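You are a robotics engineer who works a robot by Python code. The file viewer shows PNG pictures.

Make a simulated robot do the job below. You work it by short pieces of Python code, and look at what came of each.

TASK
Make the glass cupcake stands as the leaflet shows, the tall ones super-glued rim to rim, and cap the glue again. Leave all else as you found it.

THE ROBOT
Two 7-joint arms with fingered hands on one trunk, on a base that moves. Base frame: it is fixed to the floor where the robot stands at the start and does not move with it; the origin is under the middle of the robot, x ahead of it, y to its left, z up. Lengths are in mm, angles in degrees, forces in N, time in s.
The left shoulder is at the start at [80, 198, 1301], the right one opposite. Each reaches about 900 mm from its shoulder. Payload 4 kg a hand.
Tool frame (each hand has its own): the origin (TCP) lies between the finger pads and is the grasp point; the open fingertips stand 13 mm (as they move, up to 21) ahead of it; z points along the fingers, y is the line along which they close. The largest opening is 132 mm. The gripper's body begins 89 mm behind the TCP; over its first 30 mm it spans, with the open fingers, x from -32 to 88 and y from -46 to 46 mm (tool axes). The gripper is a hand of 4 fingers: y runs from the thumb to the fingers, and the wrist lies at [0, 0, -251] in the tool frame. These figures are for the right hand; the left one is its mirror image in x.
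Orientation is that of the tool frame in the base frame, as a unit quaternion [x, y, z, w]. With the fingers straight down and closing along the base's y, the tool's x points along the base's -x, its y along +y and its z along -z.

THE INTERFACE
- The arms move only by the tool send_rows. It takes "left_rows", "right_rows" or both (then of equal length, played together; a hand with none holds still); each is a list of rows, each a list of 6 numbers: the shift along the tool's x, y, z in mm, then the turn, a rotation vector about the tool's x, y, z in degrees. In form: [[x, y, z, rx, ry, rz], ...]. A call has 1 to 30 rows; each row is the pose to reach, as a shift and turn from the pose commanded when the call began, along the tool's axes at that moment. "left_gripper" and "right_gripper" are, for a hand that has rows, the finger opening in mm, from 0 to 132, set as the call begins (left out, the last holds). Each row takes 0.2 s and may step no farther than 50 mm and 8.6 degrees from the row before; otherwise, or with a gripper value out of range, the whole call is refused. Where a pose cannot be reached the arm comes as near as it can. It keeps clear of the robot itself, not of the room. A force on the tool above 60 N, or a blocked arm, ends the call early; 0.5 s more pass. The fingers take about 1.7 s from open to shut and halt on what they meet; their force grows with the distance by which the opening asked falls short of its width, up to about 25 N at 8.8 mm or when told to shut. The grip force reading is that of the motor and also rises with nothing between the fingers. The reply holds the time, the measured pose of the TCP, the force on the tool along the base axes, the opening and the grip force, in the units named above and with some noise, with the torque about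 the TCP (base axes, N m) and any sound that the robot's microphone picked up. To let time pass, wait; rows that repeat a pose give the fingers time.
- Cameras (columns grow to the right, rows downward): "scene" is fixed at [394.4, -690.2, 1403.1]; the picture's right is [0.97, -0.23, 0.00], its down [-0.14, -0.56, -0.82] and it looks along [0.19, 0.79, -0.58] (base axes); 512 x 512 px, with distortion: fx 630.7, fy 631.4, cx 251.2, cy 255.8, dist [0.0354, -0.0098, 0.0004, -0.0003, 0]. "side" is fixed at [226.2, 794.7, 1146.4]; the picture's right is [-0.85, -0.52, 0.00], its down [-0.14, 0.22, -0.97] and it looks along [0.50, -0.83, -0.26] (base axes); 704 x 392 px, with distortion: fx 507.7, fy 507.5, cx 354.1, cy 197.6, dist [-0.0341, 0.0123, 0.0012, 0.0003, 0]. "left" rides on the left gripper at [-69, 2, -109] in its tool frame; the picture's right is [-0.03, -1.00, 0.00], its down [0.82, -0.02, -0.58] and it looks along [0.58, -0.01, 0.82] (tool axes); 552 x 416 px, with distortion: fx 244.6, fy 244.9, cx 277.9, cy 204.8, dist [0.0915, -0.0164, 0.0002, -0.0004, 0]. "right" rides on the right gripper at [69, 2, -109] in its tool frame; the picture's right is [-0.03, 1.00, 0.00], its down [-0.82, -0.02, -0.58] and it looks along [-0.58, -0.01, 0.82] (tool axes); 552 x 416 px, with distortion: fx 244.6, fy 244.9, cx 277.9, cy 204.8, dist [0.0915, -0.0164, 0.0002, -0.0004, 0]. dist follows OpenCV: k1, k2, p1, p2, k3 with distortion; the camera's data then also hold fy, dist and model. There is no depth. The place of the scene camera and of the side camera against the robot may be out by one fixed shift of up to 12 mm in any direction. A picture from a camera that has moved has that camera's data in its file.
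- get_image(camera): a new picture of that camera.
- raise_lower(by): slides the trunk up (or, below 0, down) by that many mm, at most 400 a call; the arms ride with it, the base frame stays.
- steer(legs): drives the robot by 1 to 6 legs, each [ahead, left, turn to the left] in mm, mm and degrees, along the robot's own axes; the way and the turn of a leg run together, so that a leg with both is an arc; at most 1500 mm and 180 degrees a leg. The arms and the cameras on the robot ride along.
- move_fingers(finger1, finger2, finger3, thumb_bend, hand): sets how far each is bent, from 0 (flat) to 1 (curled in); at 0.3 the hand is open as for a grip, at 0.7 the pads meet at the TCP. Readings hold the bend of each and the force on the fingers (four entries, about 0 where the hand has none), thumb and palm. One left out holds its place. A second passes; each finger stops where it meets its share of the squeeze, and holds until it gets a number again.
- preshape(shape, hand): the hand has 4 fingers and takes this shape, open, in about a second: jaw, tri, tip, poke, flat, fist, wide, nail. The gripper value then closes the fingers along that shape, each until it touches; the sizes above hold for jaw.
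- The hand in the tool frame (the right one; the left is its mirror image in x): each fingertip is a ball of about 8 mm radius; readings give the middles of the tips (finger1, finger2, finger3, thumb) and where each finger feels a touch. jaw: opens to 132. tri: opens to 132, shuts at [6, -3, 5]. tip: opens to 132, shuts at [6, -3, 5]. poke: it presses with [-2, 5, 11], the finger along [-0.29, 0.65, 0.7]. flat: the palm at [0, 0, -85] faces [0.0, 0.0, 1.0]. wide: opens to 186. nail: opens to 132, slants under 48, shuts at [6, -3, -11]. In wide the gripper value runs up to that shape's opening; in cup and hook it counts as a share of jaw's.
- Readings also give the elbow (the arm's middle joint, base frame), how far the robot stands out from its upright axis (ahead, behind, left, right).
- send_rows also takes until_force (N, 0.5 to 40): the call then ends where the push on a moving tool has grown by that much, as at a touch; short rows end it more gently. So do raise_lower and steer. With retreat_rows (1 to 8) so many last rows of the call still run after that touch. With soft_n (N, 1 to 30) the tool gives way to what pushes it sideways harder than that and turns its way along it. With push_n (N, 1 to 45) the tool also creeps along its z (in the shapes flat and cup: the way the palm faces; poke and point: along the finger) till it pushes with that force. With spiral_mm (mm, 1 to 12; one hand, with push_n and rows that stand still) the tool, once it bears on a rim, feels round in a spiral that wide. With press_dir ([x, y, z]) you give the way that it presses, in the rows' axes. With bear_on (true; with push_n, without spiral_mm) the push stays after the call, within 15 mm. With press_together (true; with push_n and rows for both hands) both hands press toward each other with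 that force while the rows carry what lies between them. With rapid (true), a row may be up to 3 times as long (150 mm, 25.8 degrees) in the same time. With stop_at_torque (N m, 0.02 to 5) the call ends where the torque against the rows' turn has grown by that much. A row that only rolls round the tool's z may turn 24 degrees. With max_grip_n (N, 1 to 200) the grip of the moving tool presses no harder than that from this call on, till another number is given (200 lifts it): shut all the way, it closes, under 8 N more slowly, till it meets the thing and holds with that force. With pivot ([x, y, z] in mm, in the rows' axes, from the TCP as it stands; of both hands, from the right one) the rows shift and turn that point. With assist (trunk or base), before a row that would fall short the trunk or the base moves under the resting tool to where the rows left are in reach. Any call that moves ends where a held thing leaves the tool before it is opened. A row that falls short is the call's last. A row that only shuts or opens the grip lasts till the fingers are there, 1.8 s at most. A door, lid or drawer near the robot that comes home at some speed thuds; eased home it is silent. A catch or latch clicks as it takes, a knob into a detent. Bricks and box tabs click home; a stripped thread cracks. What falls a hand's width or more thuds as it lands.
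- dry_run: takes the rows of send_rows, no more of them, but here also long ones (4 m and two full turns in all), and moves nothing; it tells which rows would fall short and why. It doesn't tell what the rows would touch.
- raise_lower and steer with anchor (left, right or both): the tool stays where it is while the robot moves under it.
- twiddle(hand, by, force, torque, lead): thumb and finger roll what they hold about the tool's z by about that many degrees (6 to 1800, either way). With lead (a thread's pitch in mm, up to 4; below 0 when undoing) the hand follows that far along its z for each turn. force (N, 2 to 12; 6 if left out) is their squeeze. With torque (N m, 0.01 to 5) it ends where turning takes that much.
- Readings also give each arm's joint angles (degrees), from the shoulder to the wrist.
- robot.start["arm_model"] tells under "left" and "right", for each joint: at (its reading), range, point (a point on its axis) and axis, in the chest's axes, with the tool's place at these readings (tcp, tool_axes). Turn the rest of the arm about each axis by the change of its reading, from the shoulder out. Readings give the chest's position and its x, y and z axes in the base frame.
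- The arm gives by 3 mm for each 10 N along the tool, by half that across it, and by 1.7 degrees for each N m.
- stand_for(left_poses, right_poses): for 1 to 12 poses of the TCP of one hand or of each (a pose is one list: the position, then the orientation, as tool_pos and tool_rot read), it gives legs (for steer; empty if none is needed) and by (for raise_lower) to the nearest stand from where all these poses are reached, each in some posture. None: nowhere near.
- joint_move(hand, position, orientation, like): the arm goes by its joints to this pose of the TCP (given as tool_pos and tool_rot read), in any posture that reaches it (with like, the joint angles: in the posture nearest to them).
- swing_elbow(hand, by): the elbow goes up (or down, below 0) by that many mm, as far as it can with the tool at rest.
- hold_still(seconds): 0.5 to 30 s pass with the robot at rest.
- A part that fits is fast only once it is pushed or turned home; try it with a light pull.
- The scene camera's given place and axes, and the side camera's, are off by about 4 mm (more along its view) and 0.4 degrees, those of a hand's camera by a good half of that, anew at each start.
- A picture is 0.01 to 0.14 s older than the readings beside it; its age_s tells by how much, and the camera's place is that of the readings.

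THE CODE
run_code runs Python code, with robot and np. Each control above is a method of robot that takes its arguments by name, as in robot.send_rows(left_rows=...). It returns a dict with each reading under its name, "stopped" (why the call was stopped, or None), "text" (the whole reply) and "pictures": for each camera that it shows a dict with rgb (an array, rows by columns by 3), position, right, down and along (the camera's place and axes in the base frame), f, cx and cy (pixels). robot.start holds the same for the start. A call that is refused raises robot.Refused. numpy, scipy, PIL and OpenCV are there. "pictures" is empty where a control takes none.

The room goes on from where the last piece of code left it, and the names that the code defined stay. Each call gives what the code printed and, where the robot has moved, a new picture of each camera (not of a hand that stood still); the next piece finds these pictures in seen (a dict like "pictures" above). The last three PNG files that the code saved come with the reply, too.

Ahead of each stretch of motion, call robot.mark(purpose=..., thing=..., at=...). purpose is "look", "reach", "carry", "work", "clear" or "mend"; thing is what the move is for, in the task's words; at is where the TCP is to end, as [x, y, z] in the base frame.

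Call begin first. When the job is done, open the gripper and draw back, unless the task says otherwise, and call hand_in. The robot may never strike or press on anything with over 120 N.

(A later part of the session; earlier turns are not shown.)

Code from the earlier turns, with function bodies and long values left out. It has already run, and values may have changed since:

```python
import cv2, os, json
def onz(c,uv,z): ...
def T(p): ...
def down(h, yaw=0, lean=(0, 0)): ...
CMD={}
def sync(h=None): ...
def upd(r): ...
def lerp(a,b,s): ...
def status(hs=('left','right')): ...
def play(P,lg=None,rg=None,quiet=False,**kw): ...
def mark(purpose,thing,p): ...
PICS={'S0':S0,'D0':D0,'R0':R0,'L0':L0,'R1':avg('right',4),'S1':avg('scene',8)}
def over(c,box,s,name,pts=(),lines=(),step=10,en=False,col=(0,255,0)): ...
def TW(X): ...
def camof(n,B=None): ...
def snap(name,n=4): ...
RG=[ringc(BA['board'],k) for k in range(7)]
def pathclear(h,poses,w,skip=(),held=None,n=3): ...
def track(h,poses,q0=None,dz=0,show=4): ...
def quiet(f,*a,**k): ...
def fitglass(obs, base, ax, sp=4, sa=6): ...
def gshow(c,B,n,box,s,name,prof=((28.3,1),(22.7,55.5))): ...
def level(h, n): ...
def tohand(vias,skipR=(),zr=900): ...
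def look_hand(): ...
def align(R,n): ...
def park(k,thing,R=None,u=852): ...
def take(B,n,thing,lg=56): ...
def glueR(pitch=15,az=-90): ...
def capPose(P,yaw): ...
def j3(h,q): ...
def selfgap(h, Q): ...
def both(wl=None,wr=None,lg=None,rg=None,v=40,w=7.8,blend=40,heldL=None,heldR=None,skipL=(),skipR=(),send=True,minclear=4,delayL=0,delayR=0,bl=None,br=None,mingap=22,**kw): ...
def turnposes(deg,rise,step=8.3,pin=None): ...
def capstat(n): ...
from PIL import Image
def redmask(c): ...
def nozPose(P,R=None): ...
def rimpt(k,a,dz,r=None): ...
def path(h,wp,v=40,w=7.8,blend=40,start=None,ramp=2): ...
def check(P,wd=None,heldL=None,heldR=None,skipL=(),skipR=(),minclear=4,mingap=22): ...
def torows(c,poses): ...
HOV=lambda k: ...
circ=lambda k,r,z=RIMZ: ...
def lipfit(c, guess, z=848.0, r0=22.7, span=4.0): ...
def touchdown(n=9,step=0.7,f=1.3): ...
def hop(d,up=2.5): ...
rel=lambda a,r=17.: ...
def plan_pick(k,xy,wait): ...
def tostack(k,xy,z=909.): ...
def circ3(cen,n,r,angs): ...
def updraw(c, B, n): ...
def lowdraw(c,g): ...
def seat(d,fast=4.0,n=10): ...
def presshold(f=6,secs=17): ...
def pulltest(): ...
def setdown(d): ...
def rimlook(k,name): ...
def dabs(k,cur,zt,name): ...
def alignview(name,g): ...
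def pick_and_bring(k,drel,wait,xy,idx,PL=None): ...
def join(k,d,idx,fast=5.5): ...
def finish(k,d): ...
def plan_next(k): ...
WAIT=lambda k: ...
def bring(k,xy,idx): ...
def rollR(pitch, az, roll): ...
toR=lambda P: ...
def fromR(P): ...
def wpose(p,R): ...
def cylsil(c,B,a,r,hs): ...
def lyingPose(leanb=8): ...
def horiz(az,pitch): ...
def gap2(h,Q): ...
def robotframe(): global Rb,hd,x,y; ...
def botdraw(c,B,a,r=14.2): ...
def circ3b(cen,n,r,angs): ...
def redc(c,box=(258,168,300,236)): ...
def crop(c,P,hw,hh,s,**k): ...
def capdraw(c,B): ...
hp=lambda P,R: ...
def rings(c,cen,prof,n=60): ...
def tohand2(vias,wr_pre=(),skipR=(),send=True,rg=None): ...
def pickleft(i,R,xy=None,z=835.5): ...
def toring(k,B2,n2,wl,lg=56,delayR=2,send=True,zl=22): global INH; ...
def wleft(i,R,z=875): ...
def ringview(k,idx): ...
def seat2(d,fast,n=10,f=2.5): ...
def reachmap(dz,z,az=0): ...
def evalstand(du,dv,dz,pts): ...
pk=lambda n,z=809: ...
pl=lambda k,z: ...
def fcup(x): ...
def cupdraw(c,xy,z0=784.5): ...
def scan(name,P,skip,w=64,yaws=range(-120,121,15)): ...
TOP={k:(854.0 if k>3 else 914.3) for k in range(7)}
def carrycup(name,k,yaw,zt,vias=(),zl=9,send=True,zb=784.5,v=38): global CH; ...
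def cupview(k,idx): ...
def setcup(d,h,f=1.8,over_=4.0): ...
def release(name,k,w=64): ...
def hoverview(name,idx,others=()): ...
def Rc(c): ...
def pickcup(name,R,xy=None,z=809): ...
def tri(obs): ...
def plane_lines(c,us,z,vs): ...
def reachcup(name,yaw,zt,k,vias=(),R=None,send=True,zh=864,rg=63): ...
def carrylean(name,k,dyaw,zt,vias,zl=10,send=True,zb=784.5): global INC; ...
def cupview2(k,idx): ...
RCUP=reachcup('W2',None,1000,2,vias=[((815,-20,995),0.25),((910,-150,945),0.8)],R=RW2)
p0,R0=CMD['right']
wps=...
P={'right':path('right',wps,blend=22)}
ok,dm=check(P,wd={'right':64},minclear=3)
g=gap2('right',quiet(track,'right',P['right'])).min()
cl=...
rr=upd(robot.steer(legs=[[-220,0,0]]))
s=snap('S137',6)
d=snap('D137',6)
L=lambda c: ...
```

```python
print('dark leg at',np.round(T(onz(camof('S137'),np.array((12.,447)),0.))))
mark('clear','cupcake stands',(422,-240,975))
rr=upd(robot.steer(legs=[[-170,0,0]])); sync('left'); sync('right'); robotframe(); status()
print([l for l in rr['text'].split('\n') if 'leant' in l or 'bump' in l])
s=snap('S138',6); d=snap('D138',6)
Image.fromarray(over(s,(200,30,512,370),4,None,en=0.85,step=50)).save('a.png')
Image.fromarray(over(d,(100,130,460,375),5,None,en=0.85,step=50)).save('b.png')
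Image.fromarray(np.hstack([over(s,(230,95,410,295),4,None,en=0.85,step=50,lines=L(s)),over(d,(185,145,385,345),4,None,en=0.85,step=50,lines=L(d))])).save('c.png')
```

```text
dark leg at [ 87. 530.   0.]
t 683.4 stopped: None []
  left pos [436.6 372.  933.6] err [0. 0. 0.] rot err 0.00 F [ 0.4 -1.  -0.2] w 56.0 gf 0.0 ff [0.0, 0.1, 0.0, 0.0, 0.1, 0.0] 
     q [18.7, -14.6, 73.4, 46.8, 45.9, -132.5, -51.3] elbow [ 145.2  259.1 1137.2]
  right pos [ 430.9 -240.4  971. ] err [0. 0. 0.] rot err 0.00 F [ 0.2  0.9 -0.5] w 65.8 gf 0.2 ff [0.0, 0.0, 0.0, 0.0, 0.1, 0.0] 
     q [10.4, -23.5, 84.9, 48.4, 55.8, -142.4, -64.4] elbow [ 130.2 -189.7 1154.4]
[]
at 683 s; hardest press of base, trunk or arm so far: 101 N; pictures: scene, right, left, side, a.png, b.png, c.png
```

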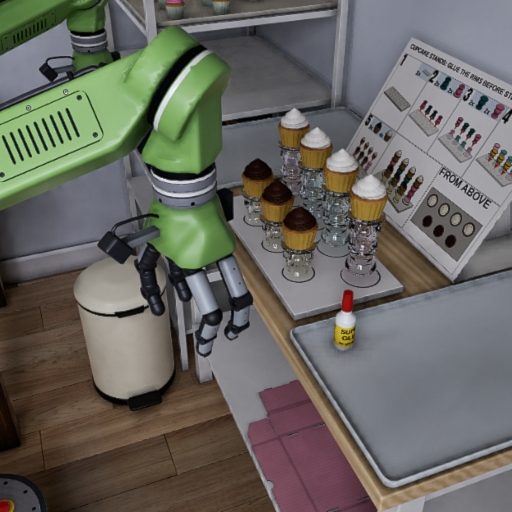

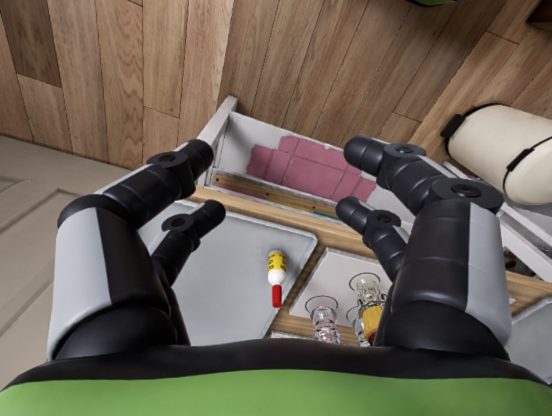

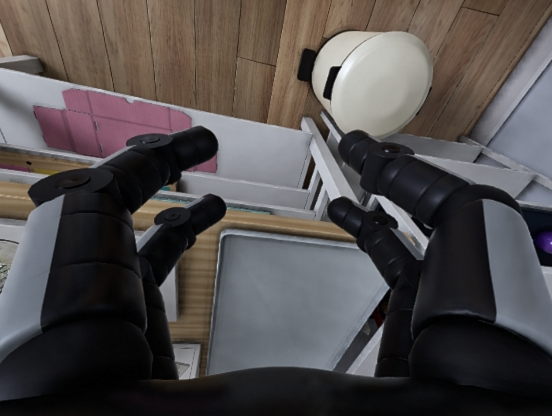

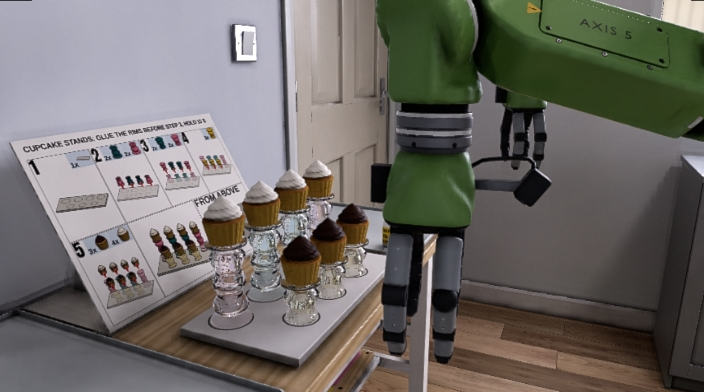

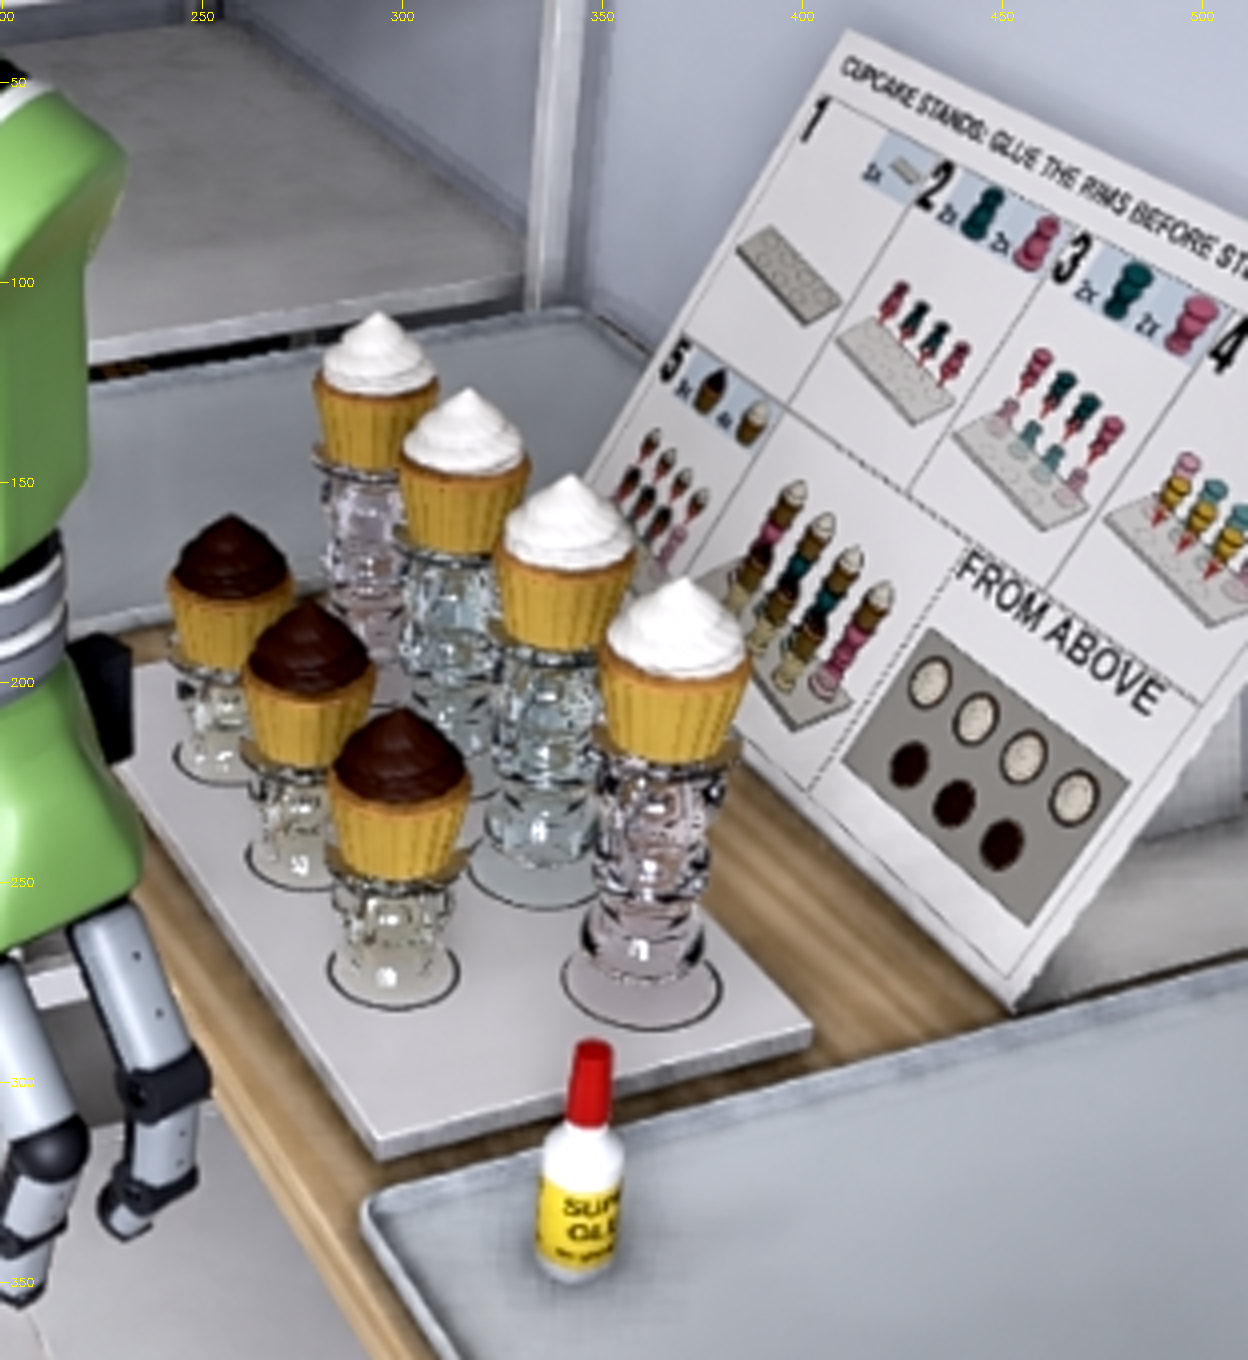

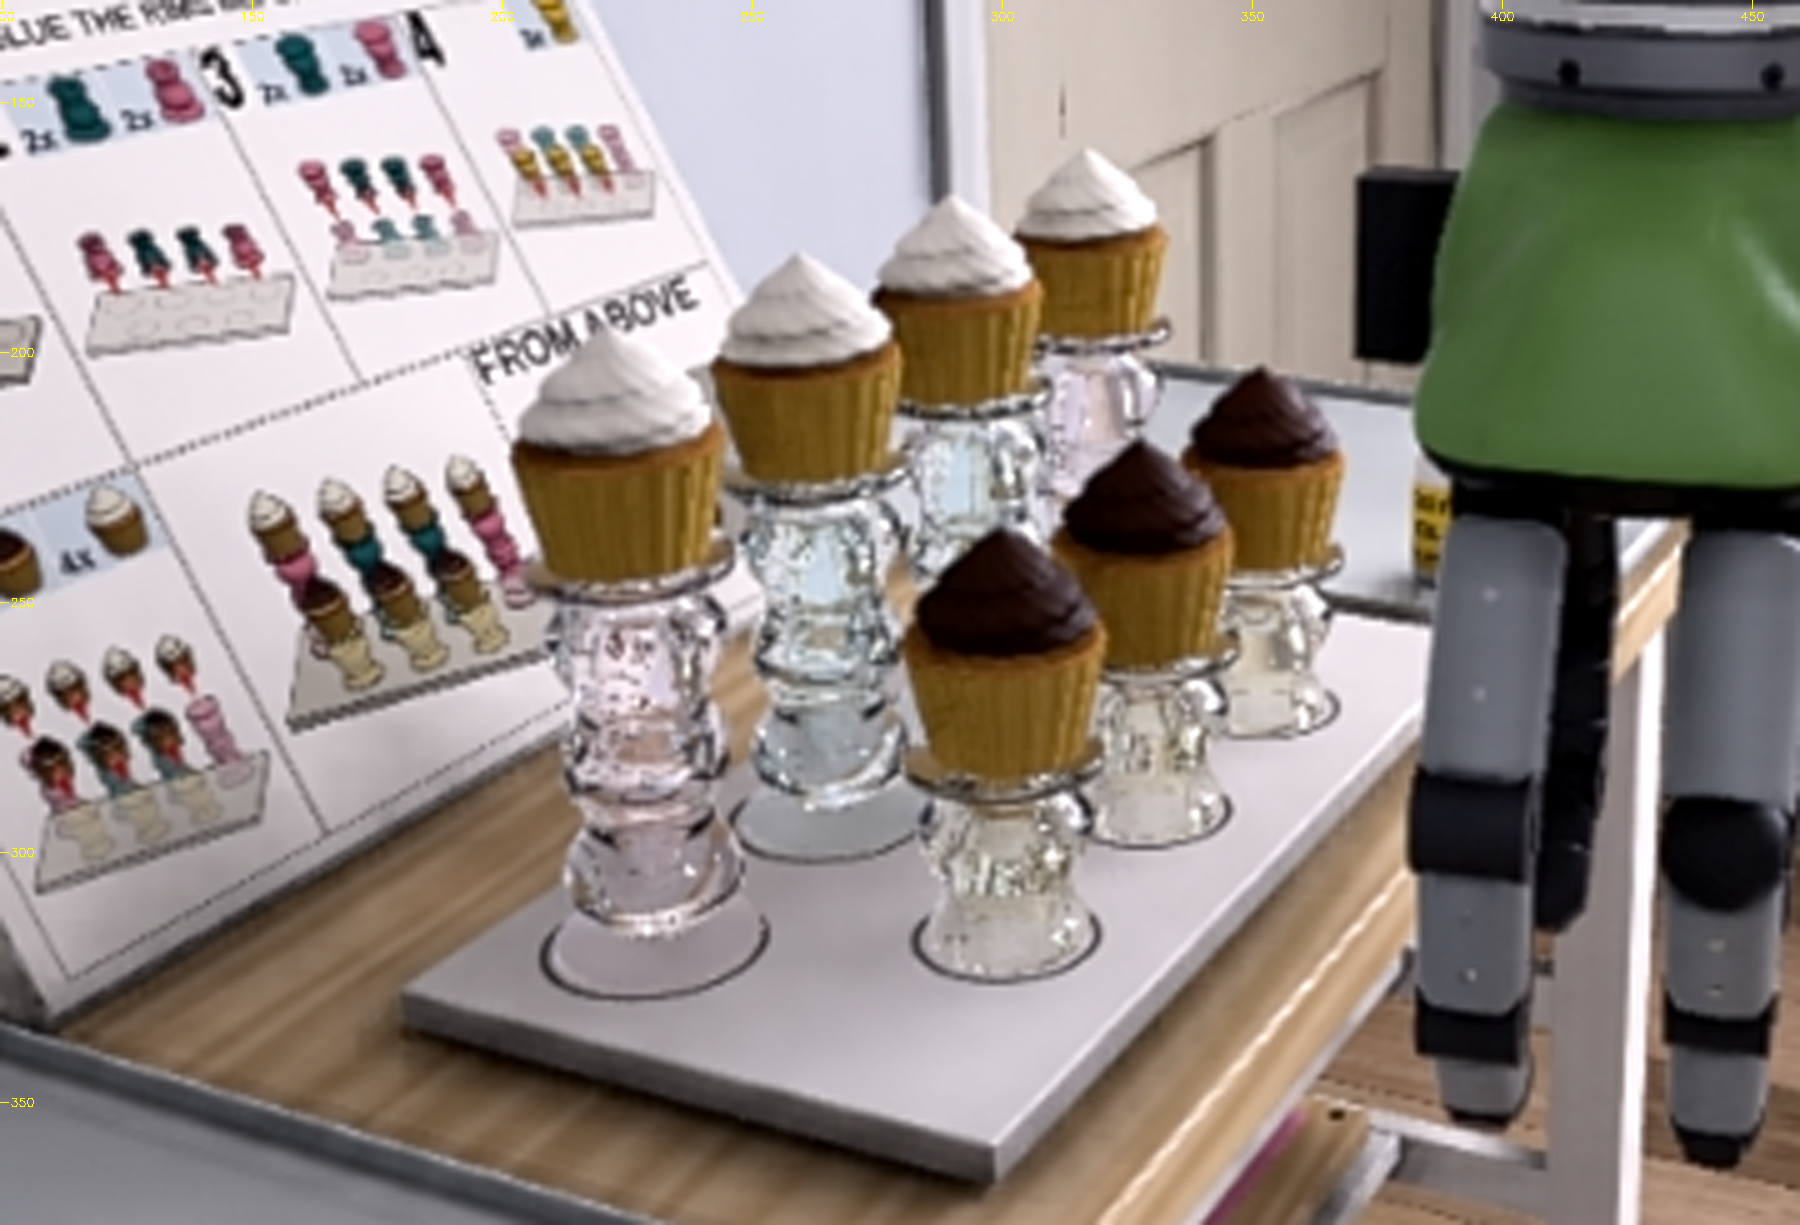

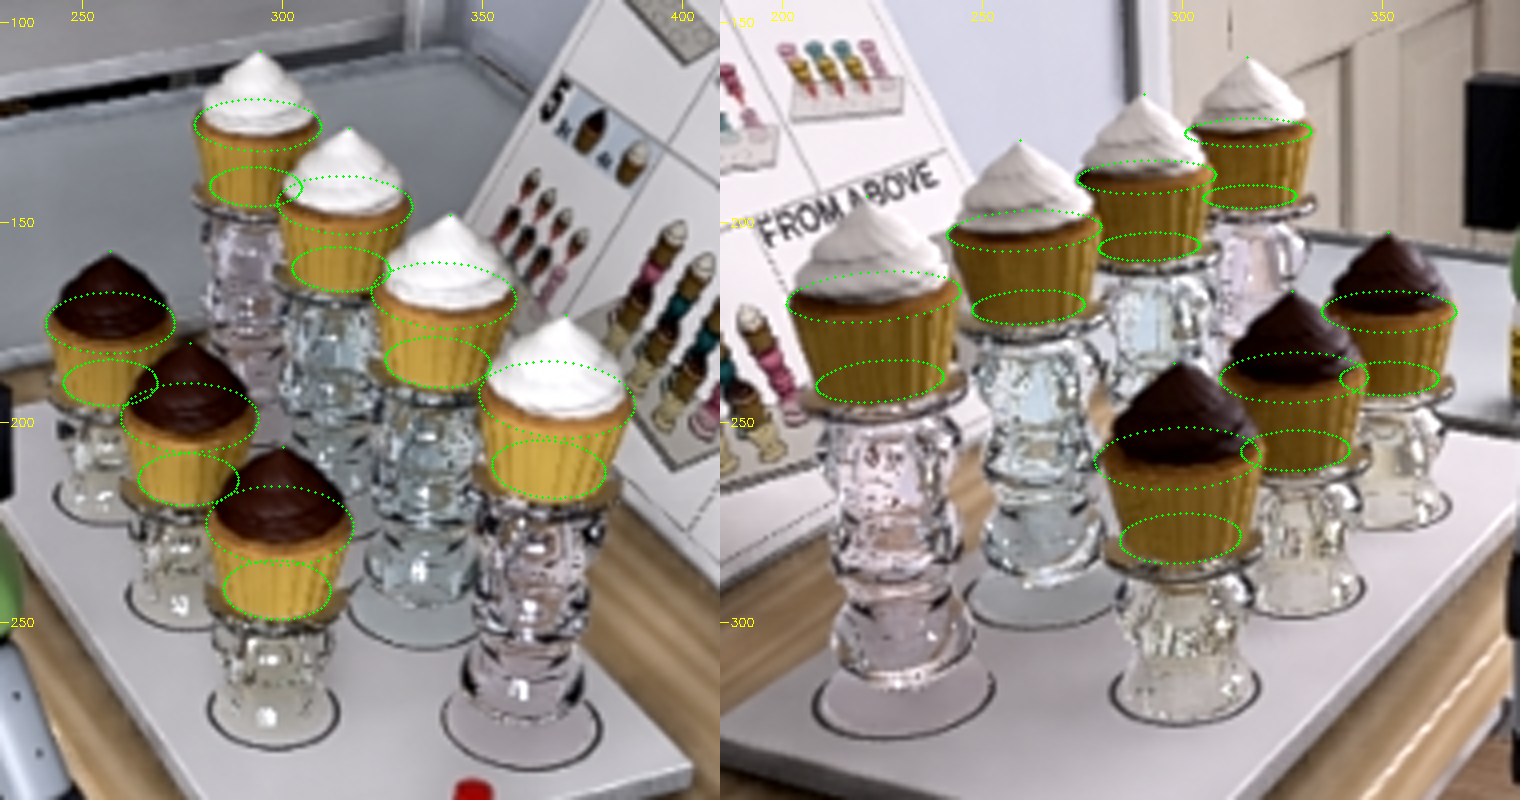

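```python
s0=robot.start['pictures']['scene']['rgb']; d0=robot.start['pictures']['side']['rgb']
s1=PICS['S138']['rgb']; d1=PICS['D124']['rgb']
up=lambda im,k:cv2.resize(np.asarray(im,np.uint8),None,fx=k,fy=k,interpolation=cv2.INTER_CUBIC)
Image.fromarray(np.hstack([up(s0,1.7),up(s1,1.7)])).save('a.png')
Image.fromarray(np.hstack([up(s0[280:360,320:370],9),up(s1[280:360,320:370],9),up(d0[190:254,370:410],11.25),up(d1[190:254,370:410],11.25)])).save('b.png')
```

```text
at 683 s; hardest press of base, trunk or arm so far: 101 N; pictures: a.png, b.png
```

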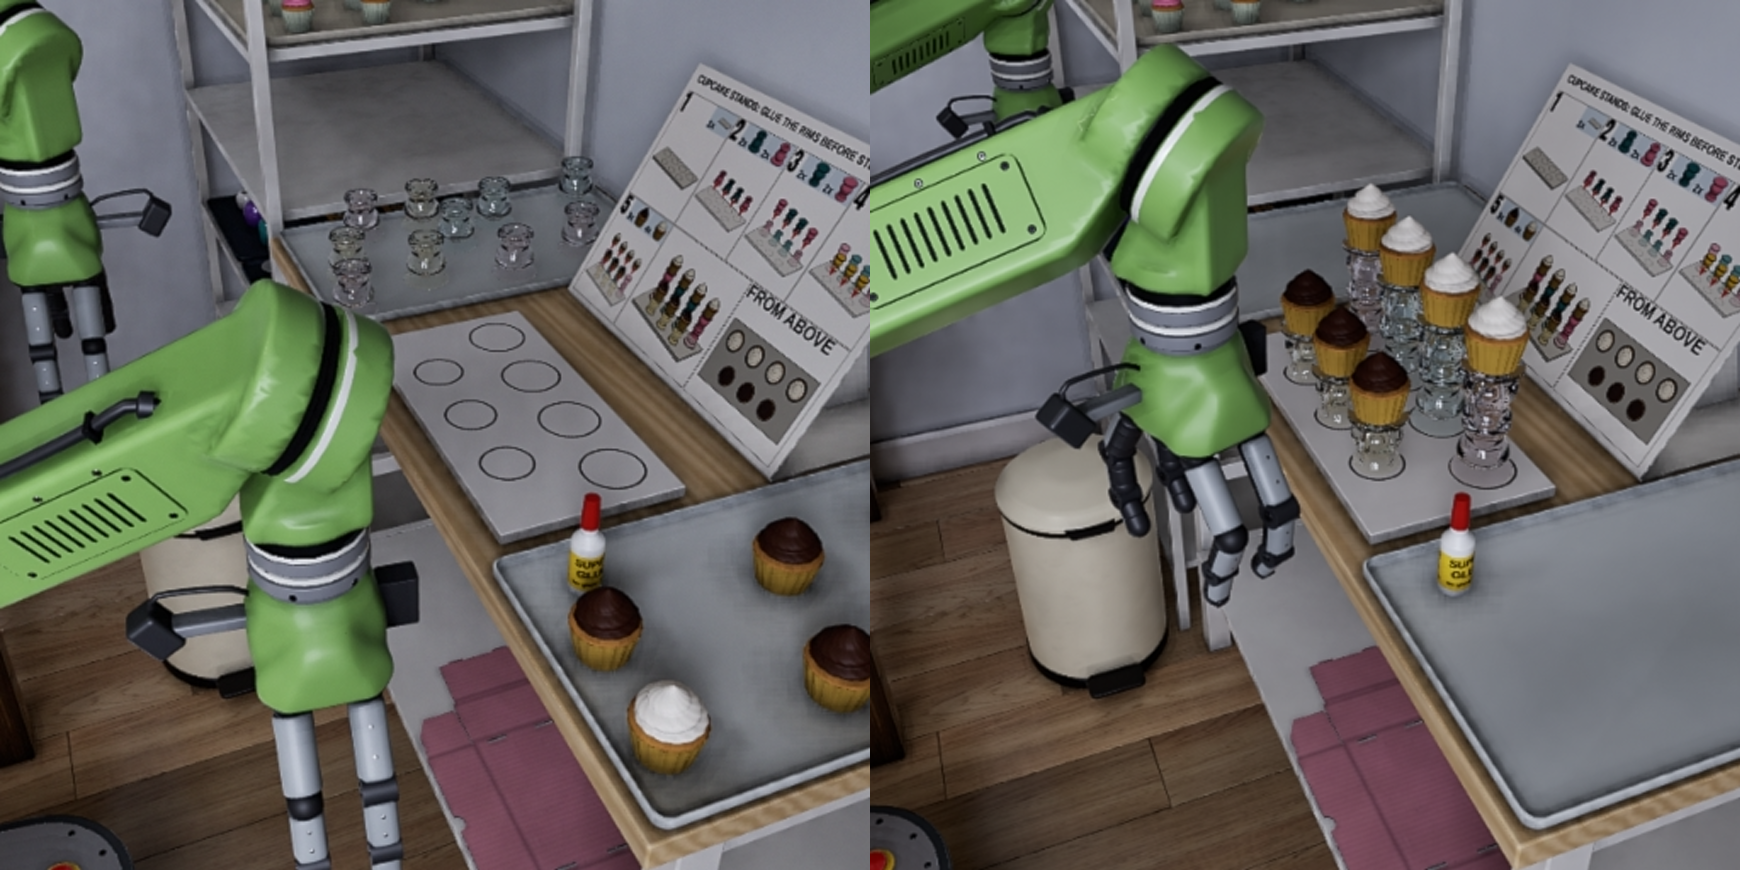

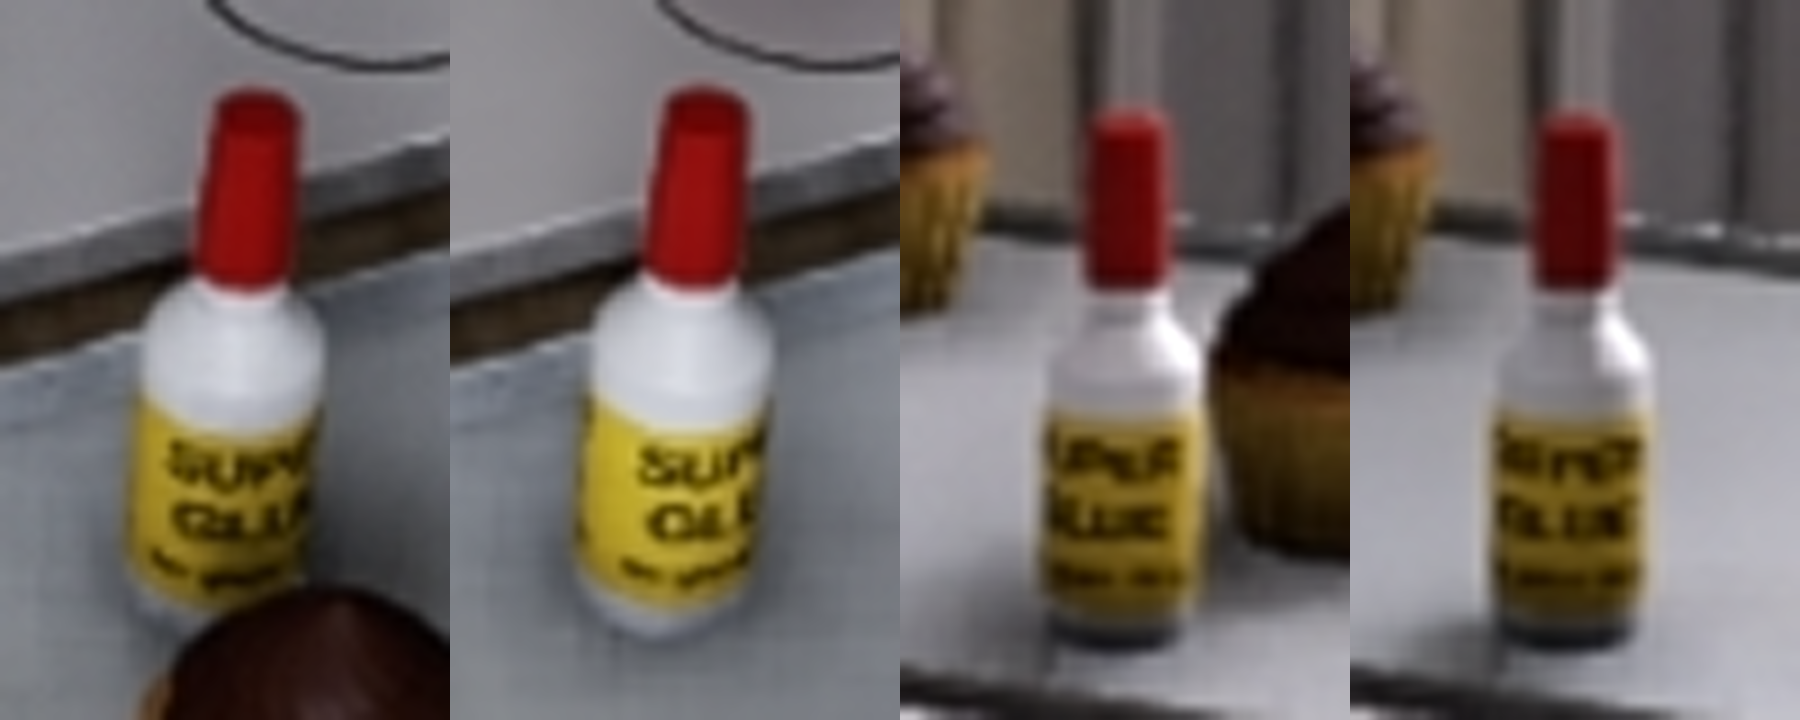

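Request:
hand_in()

```text
Handed in.
```

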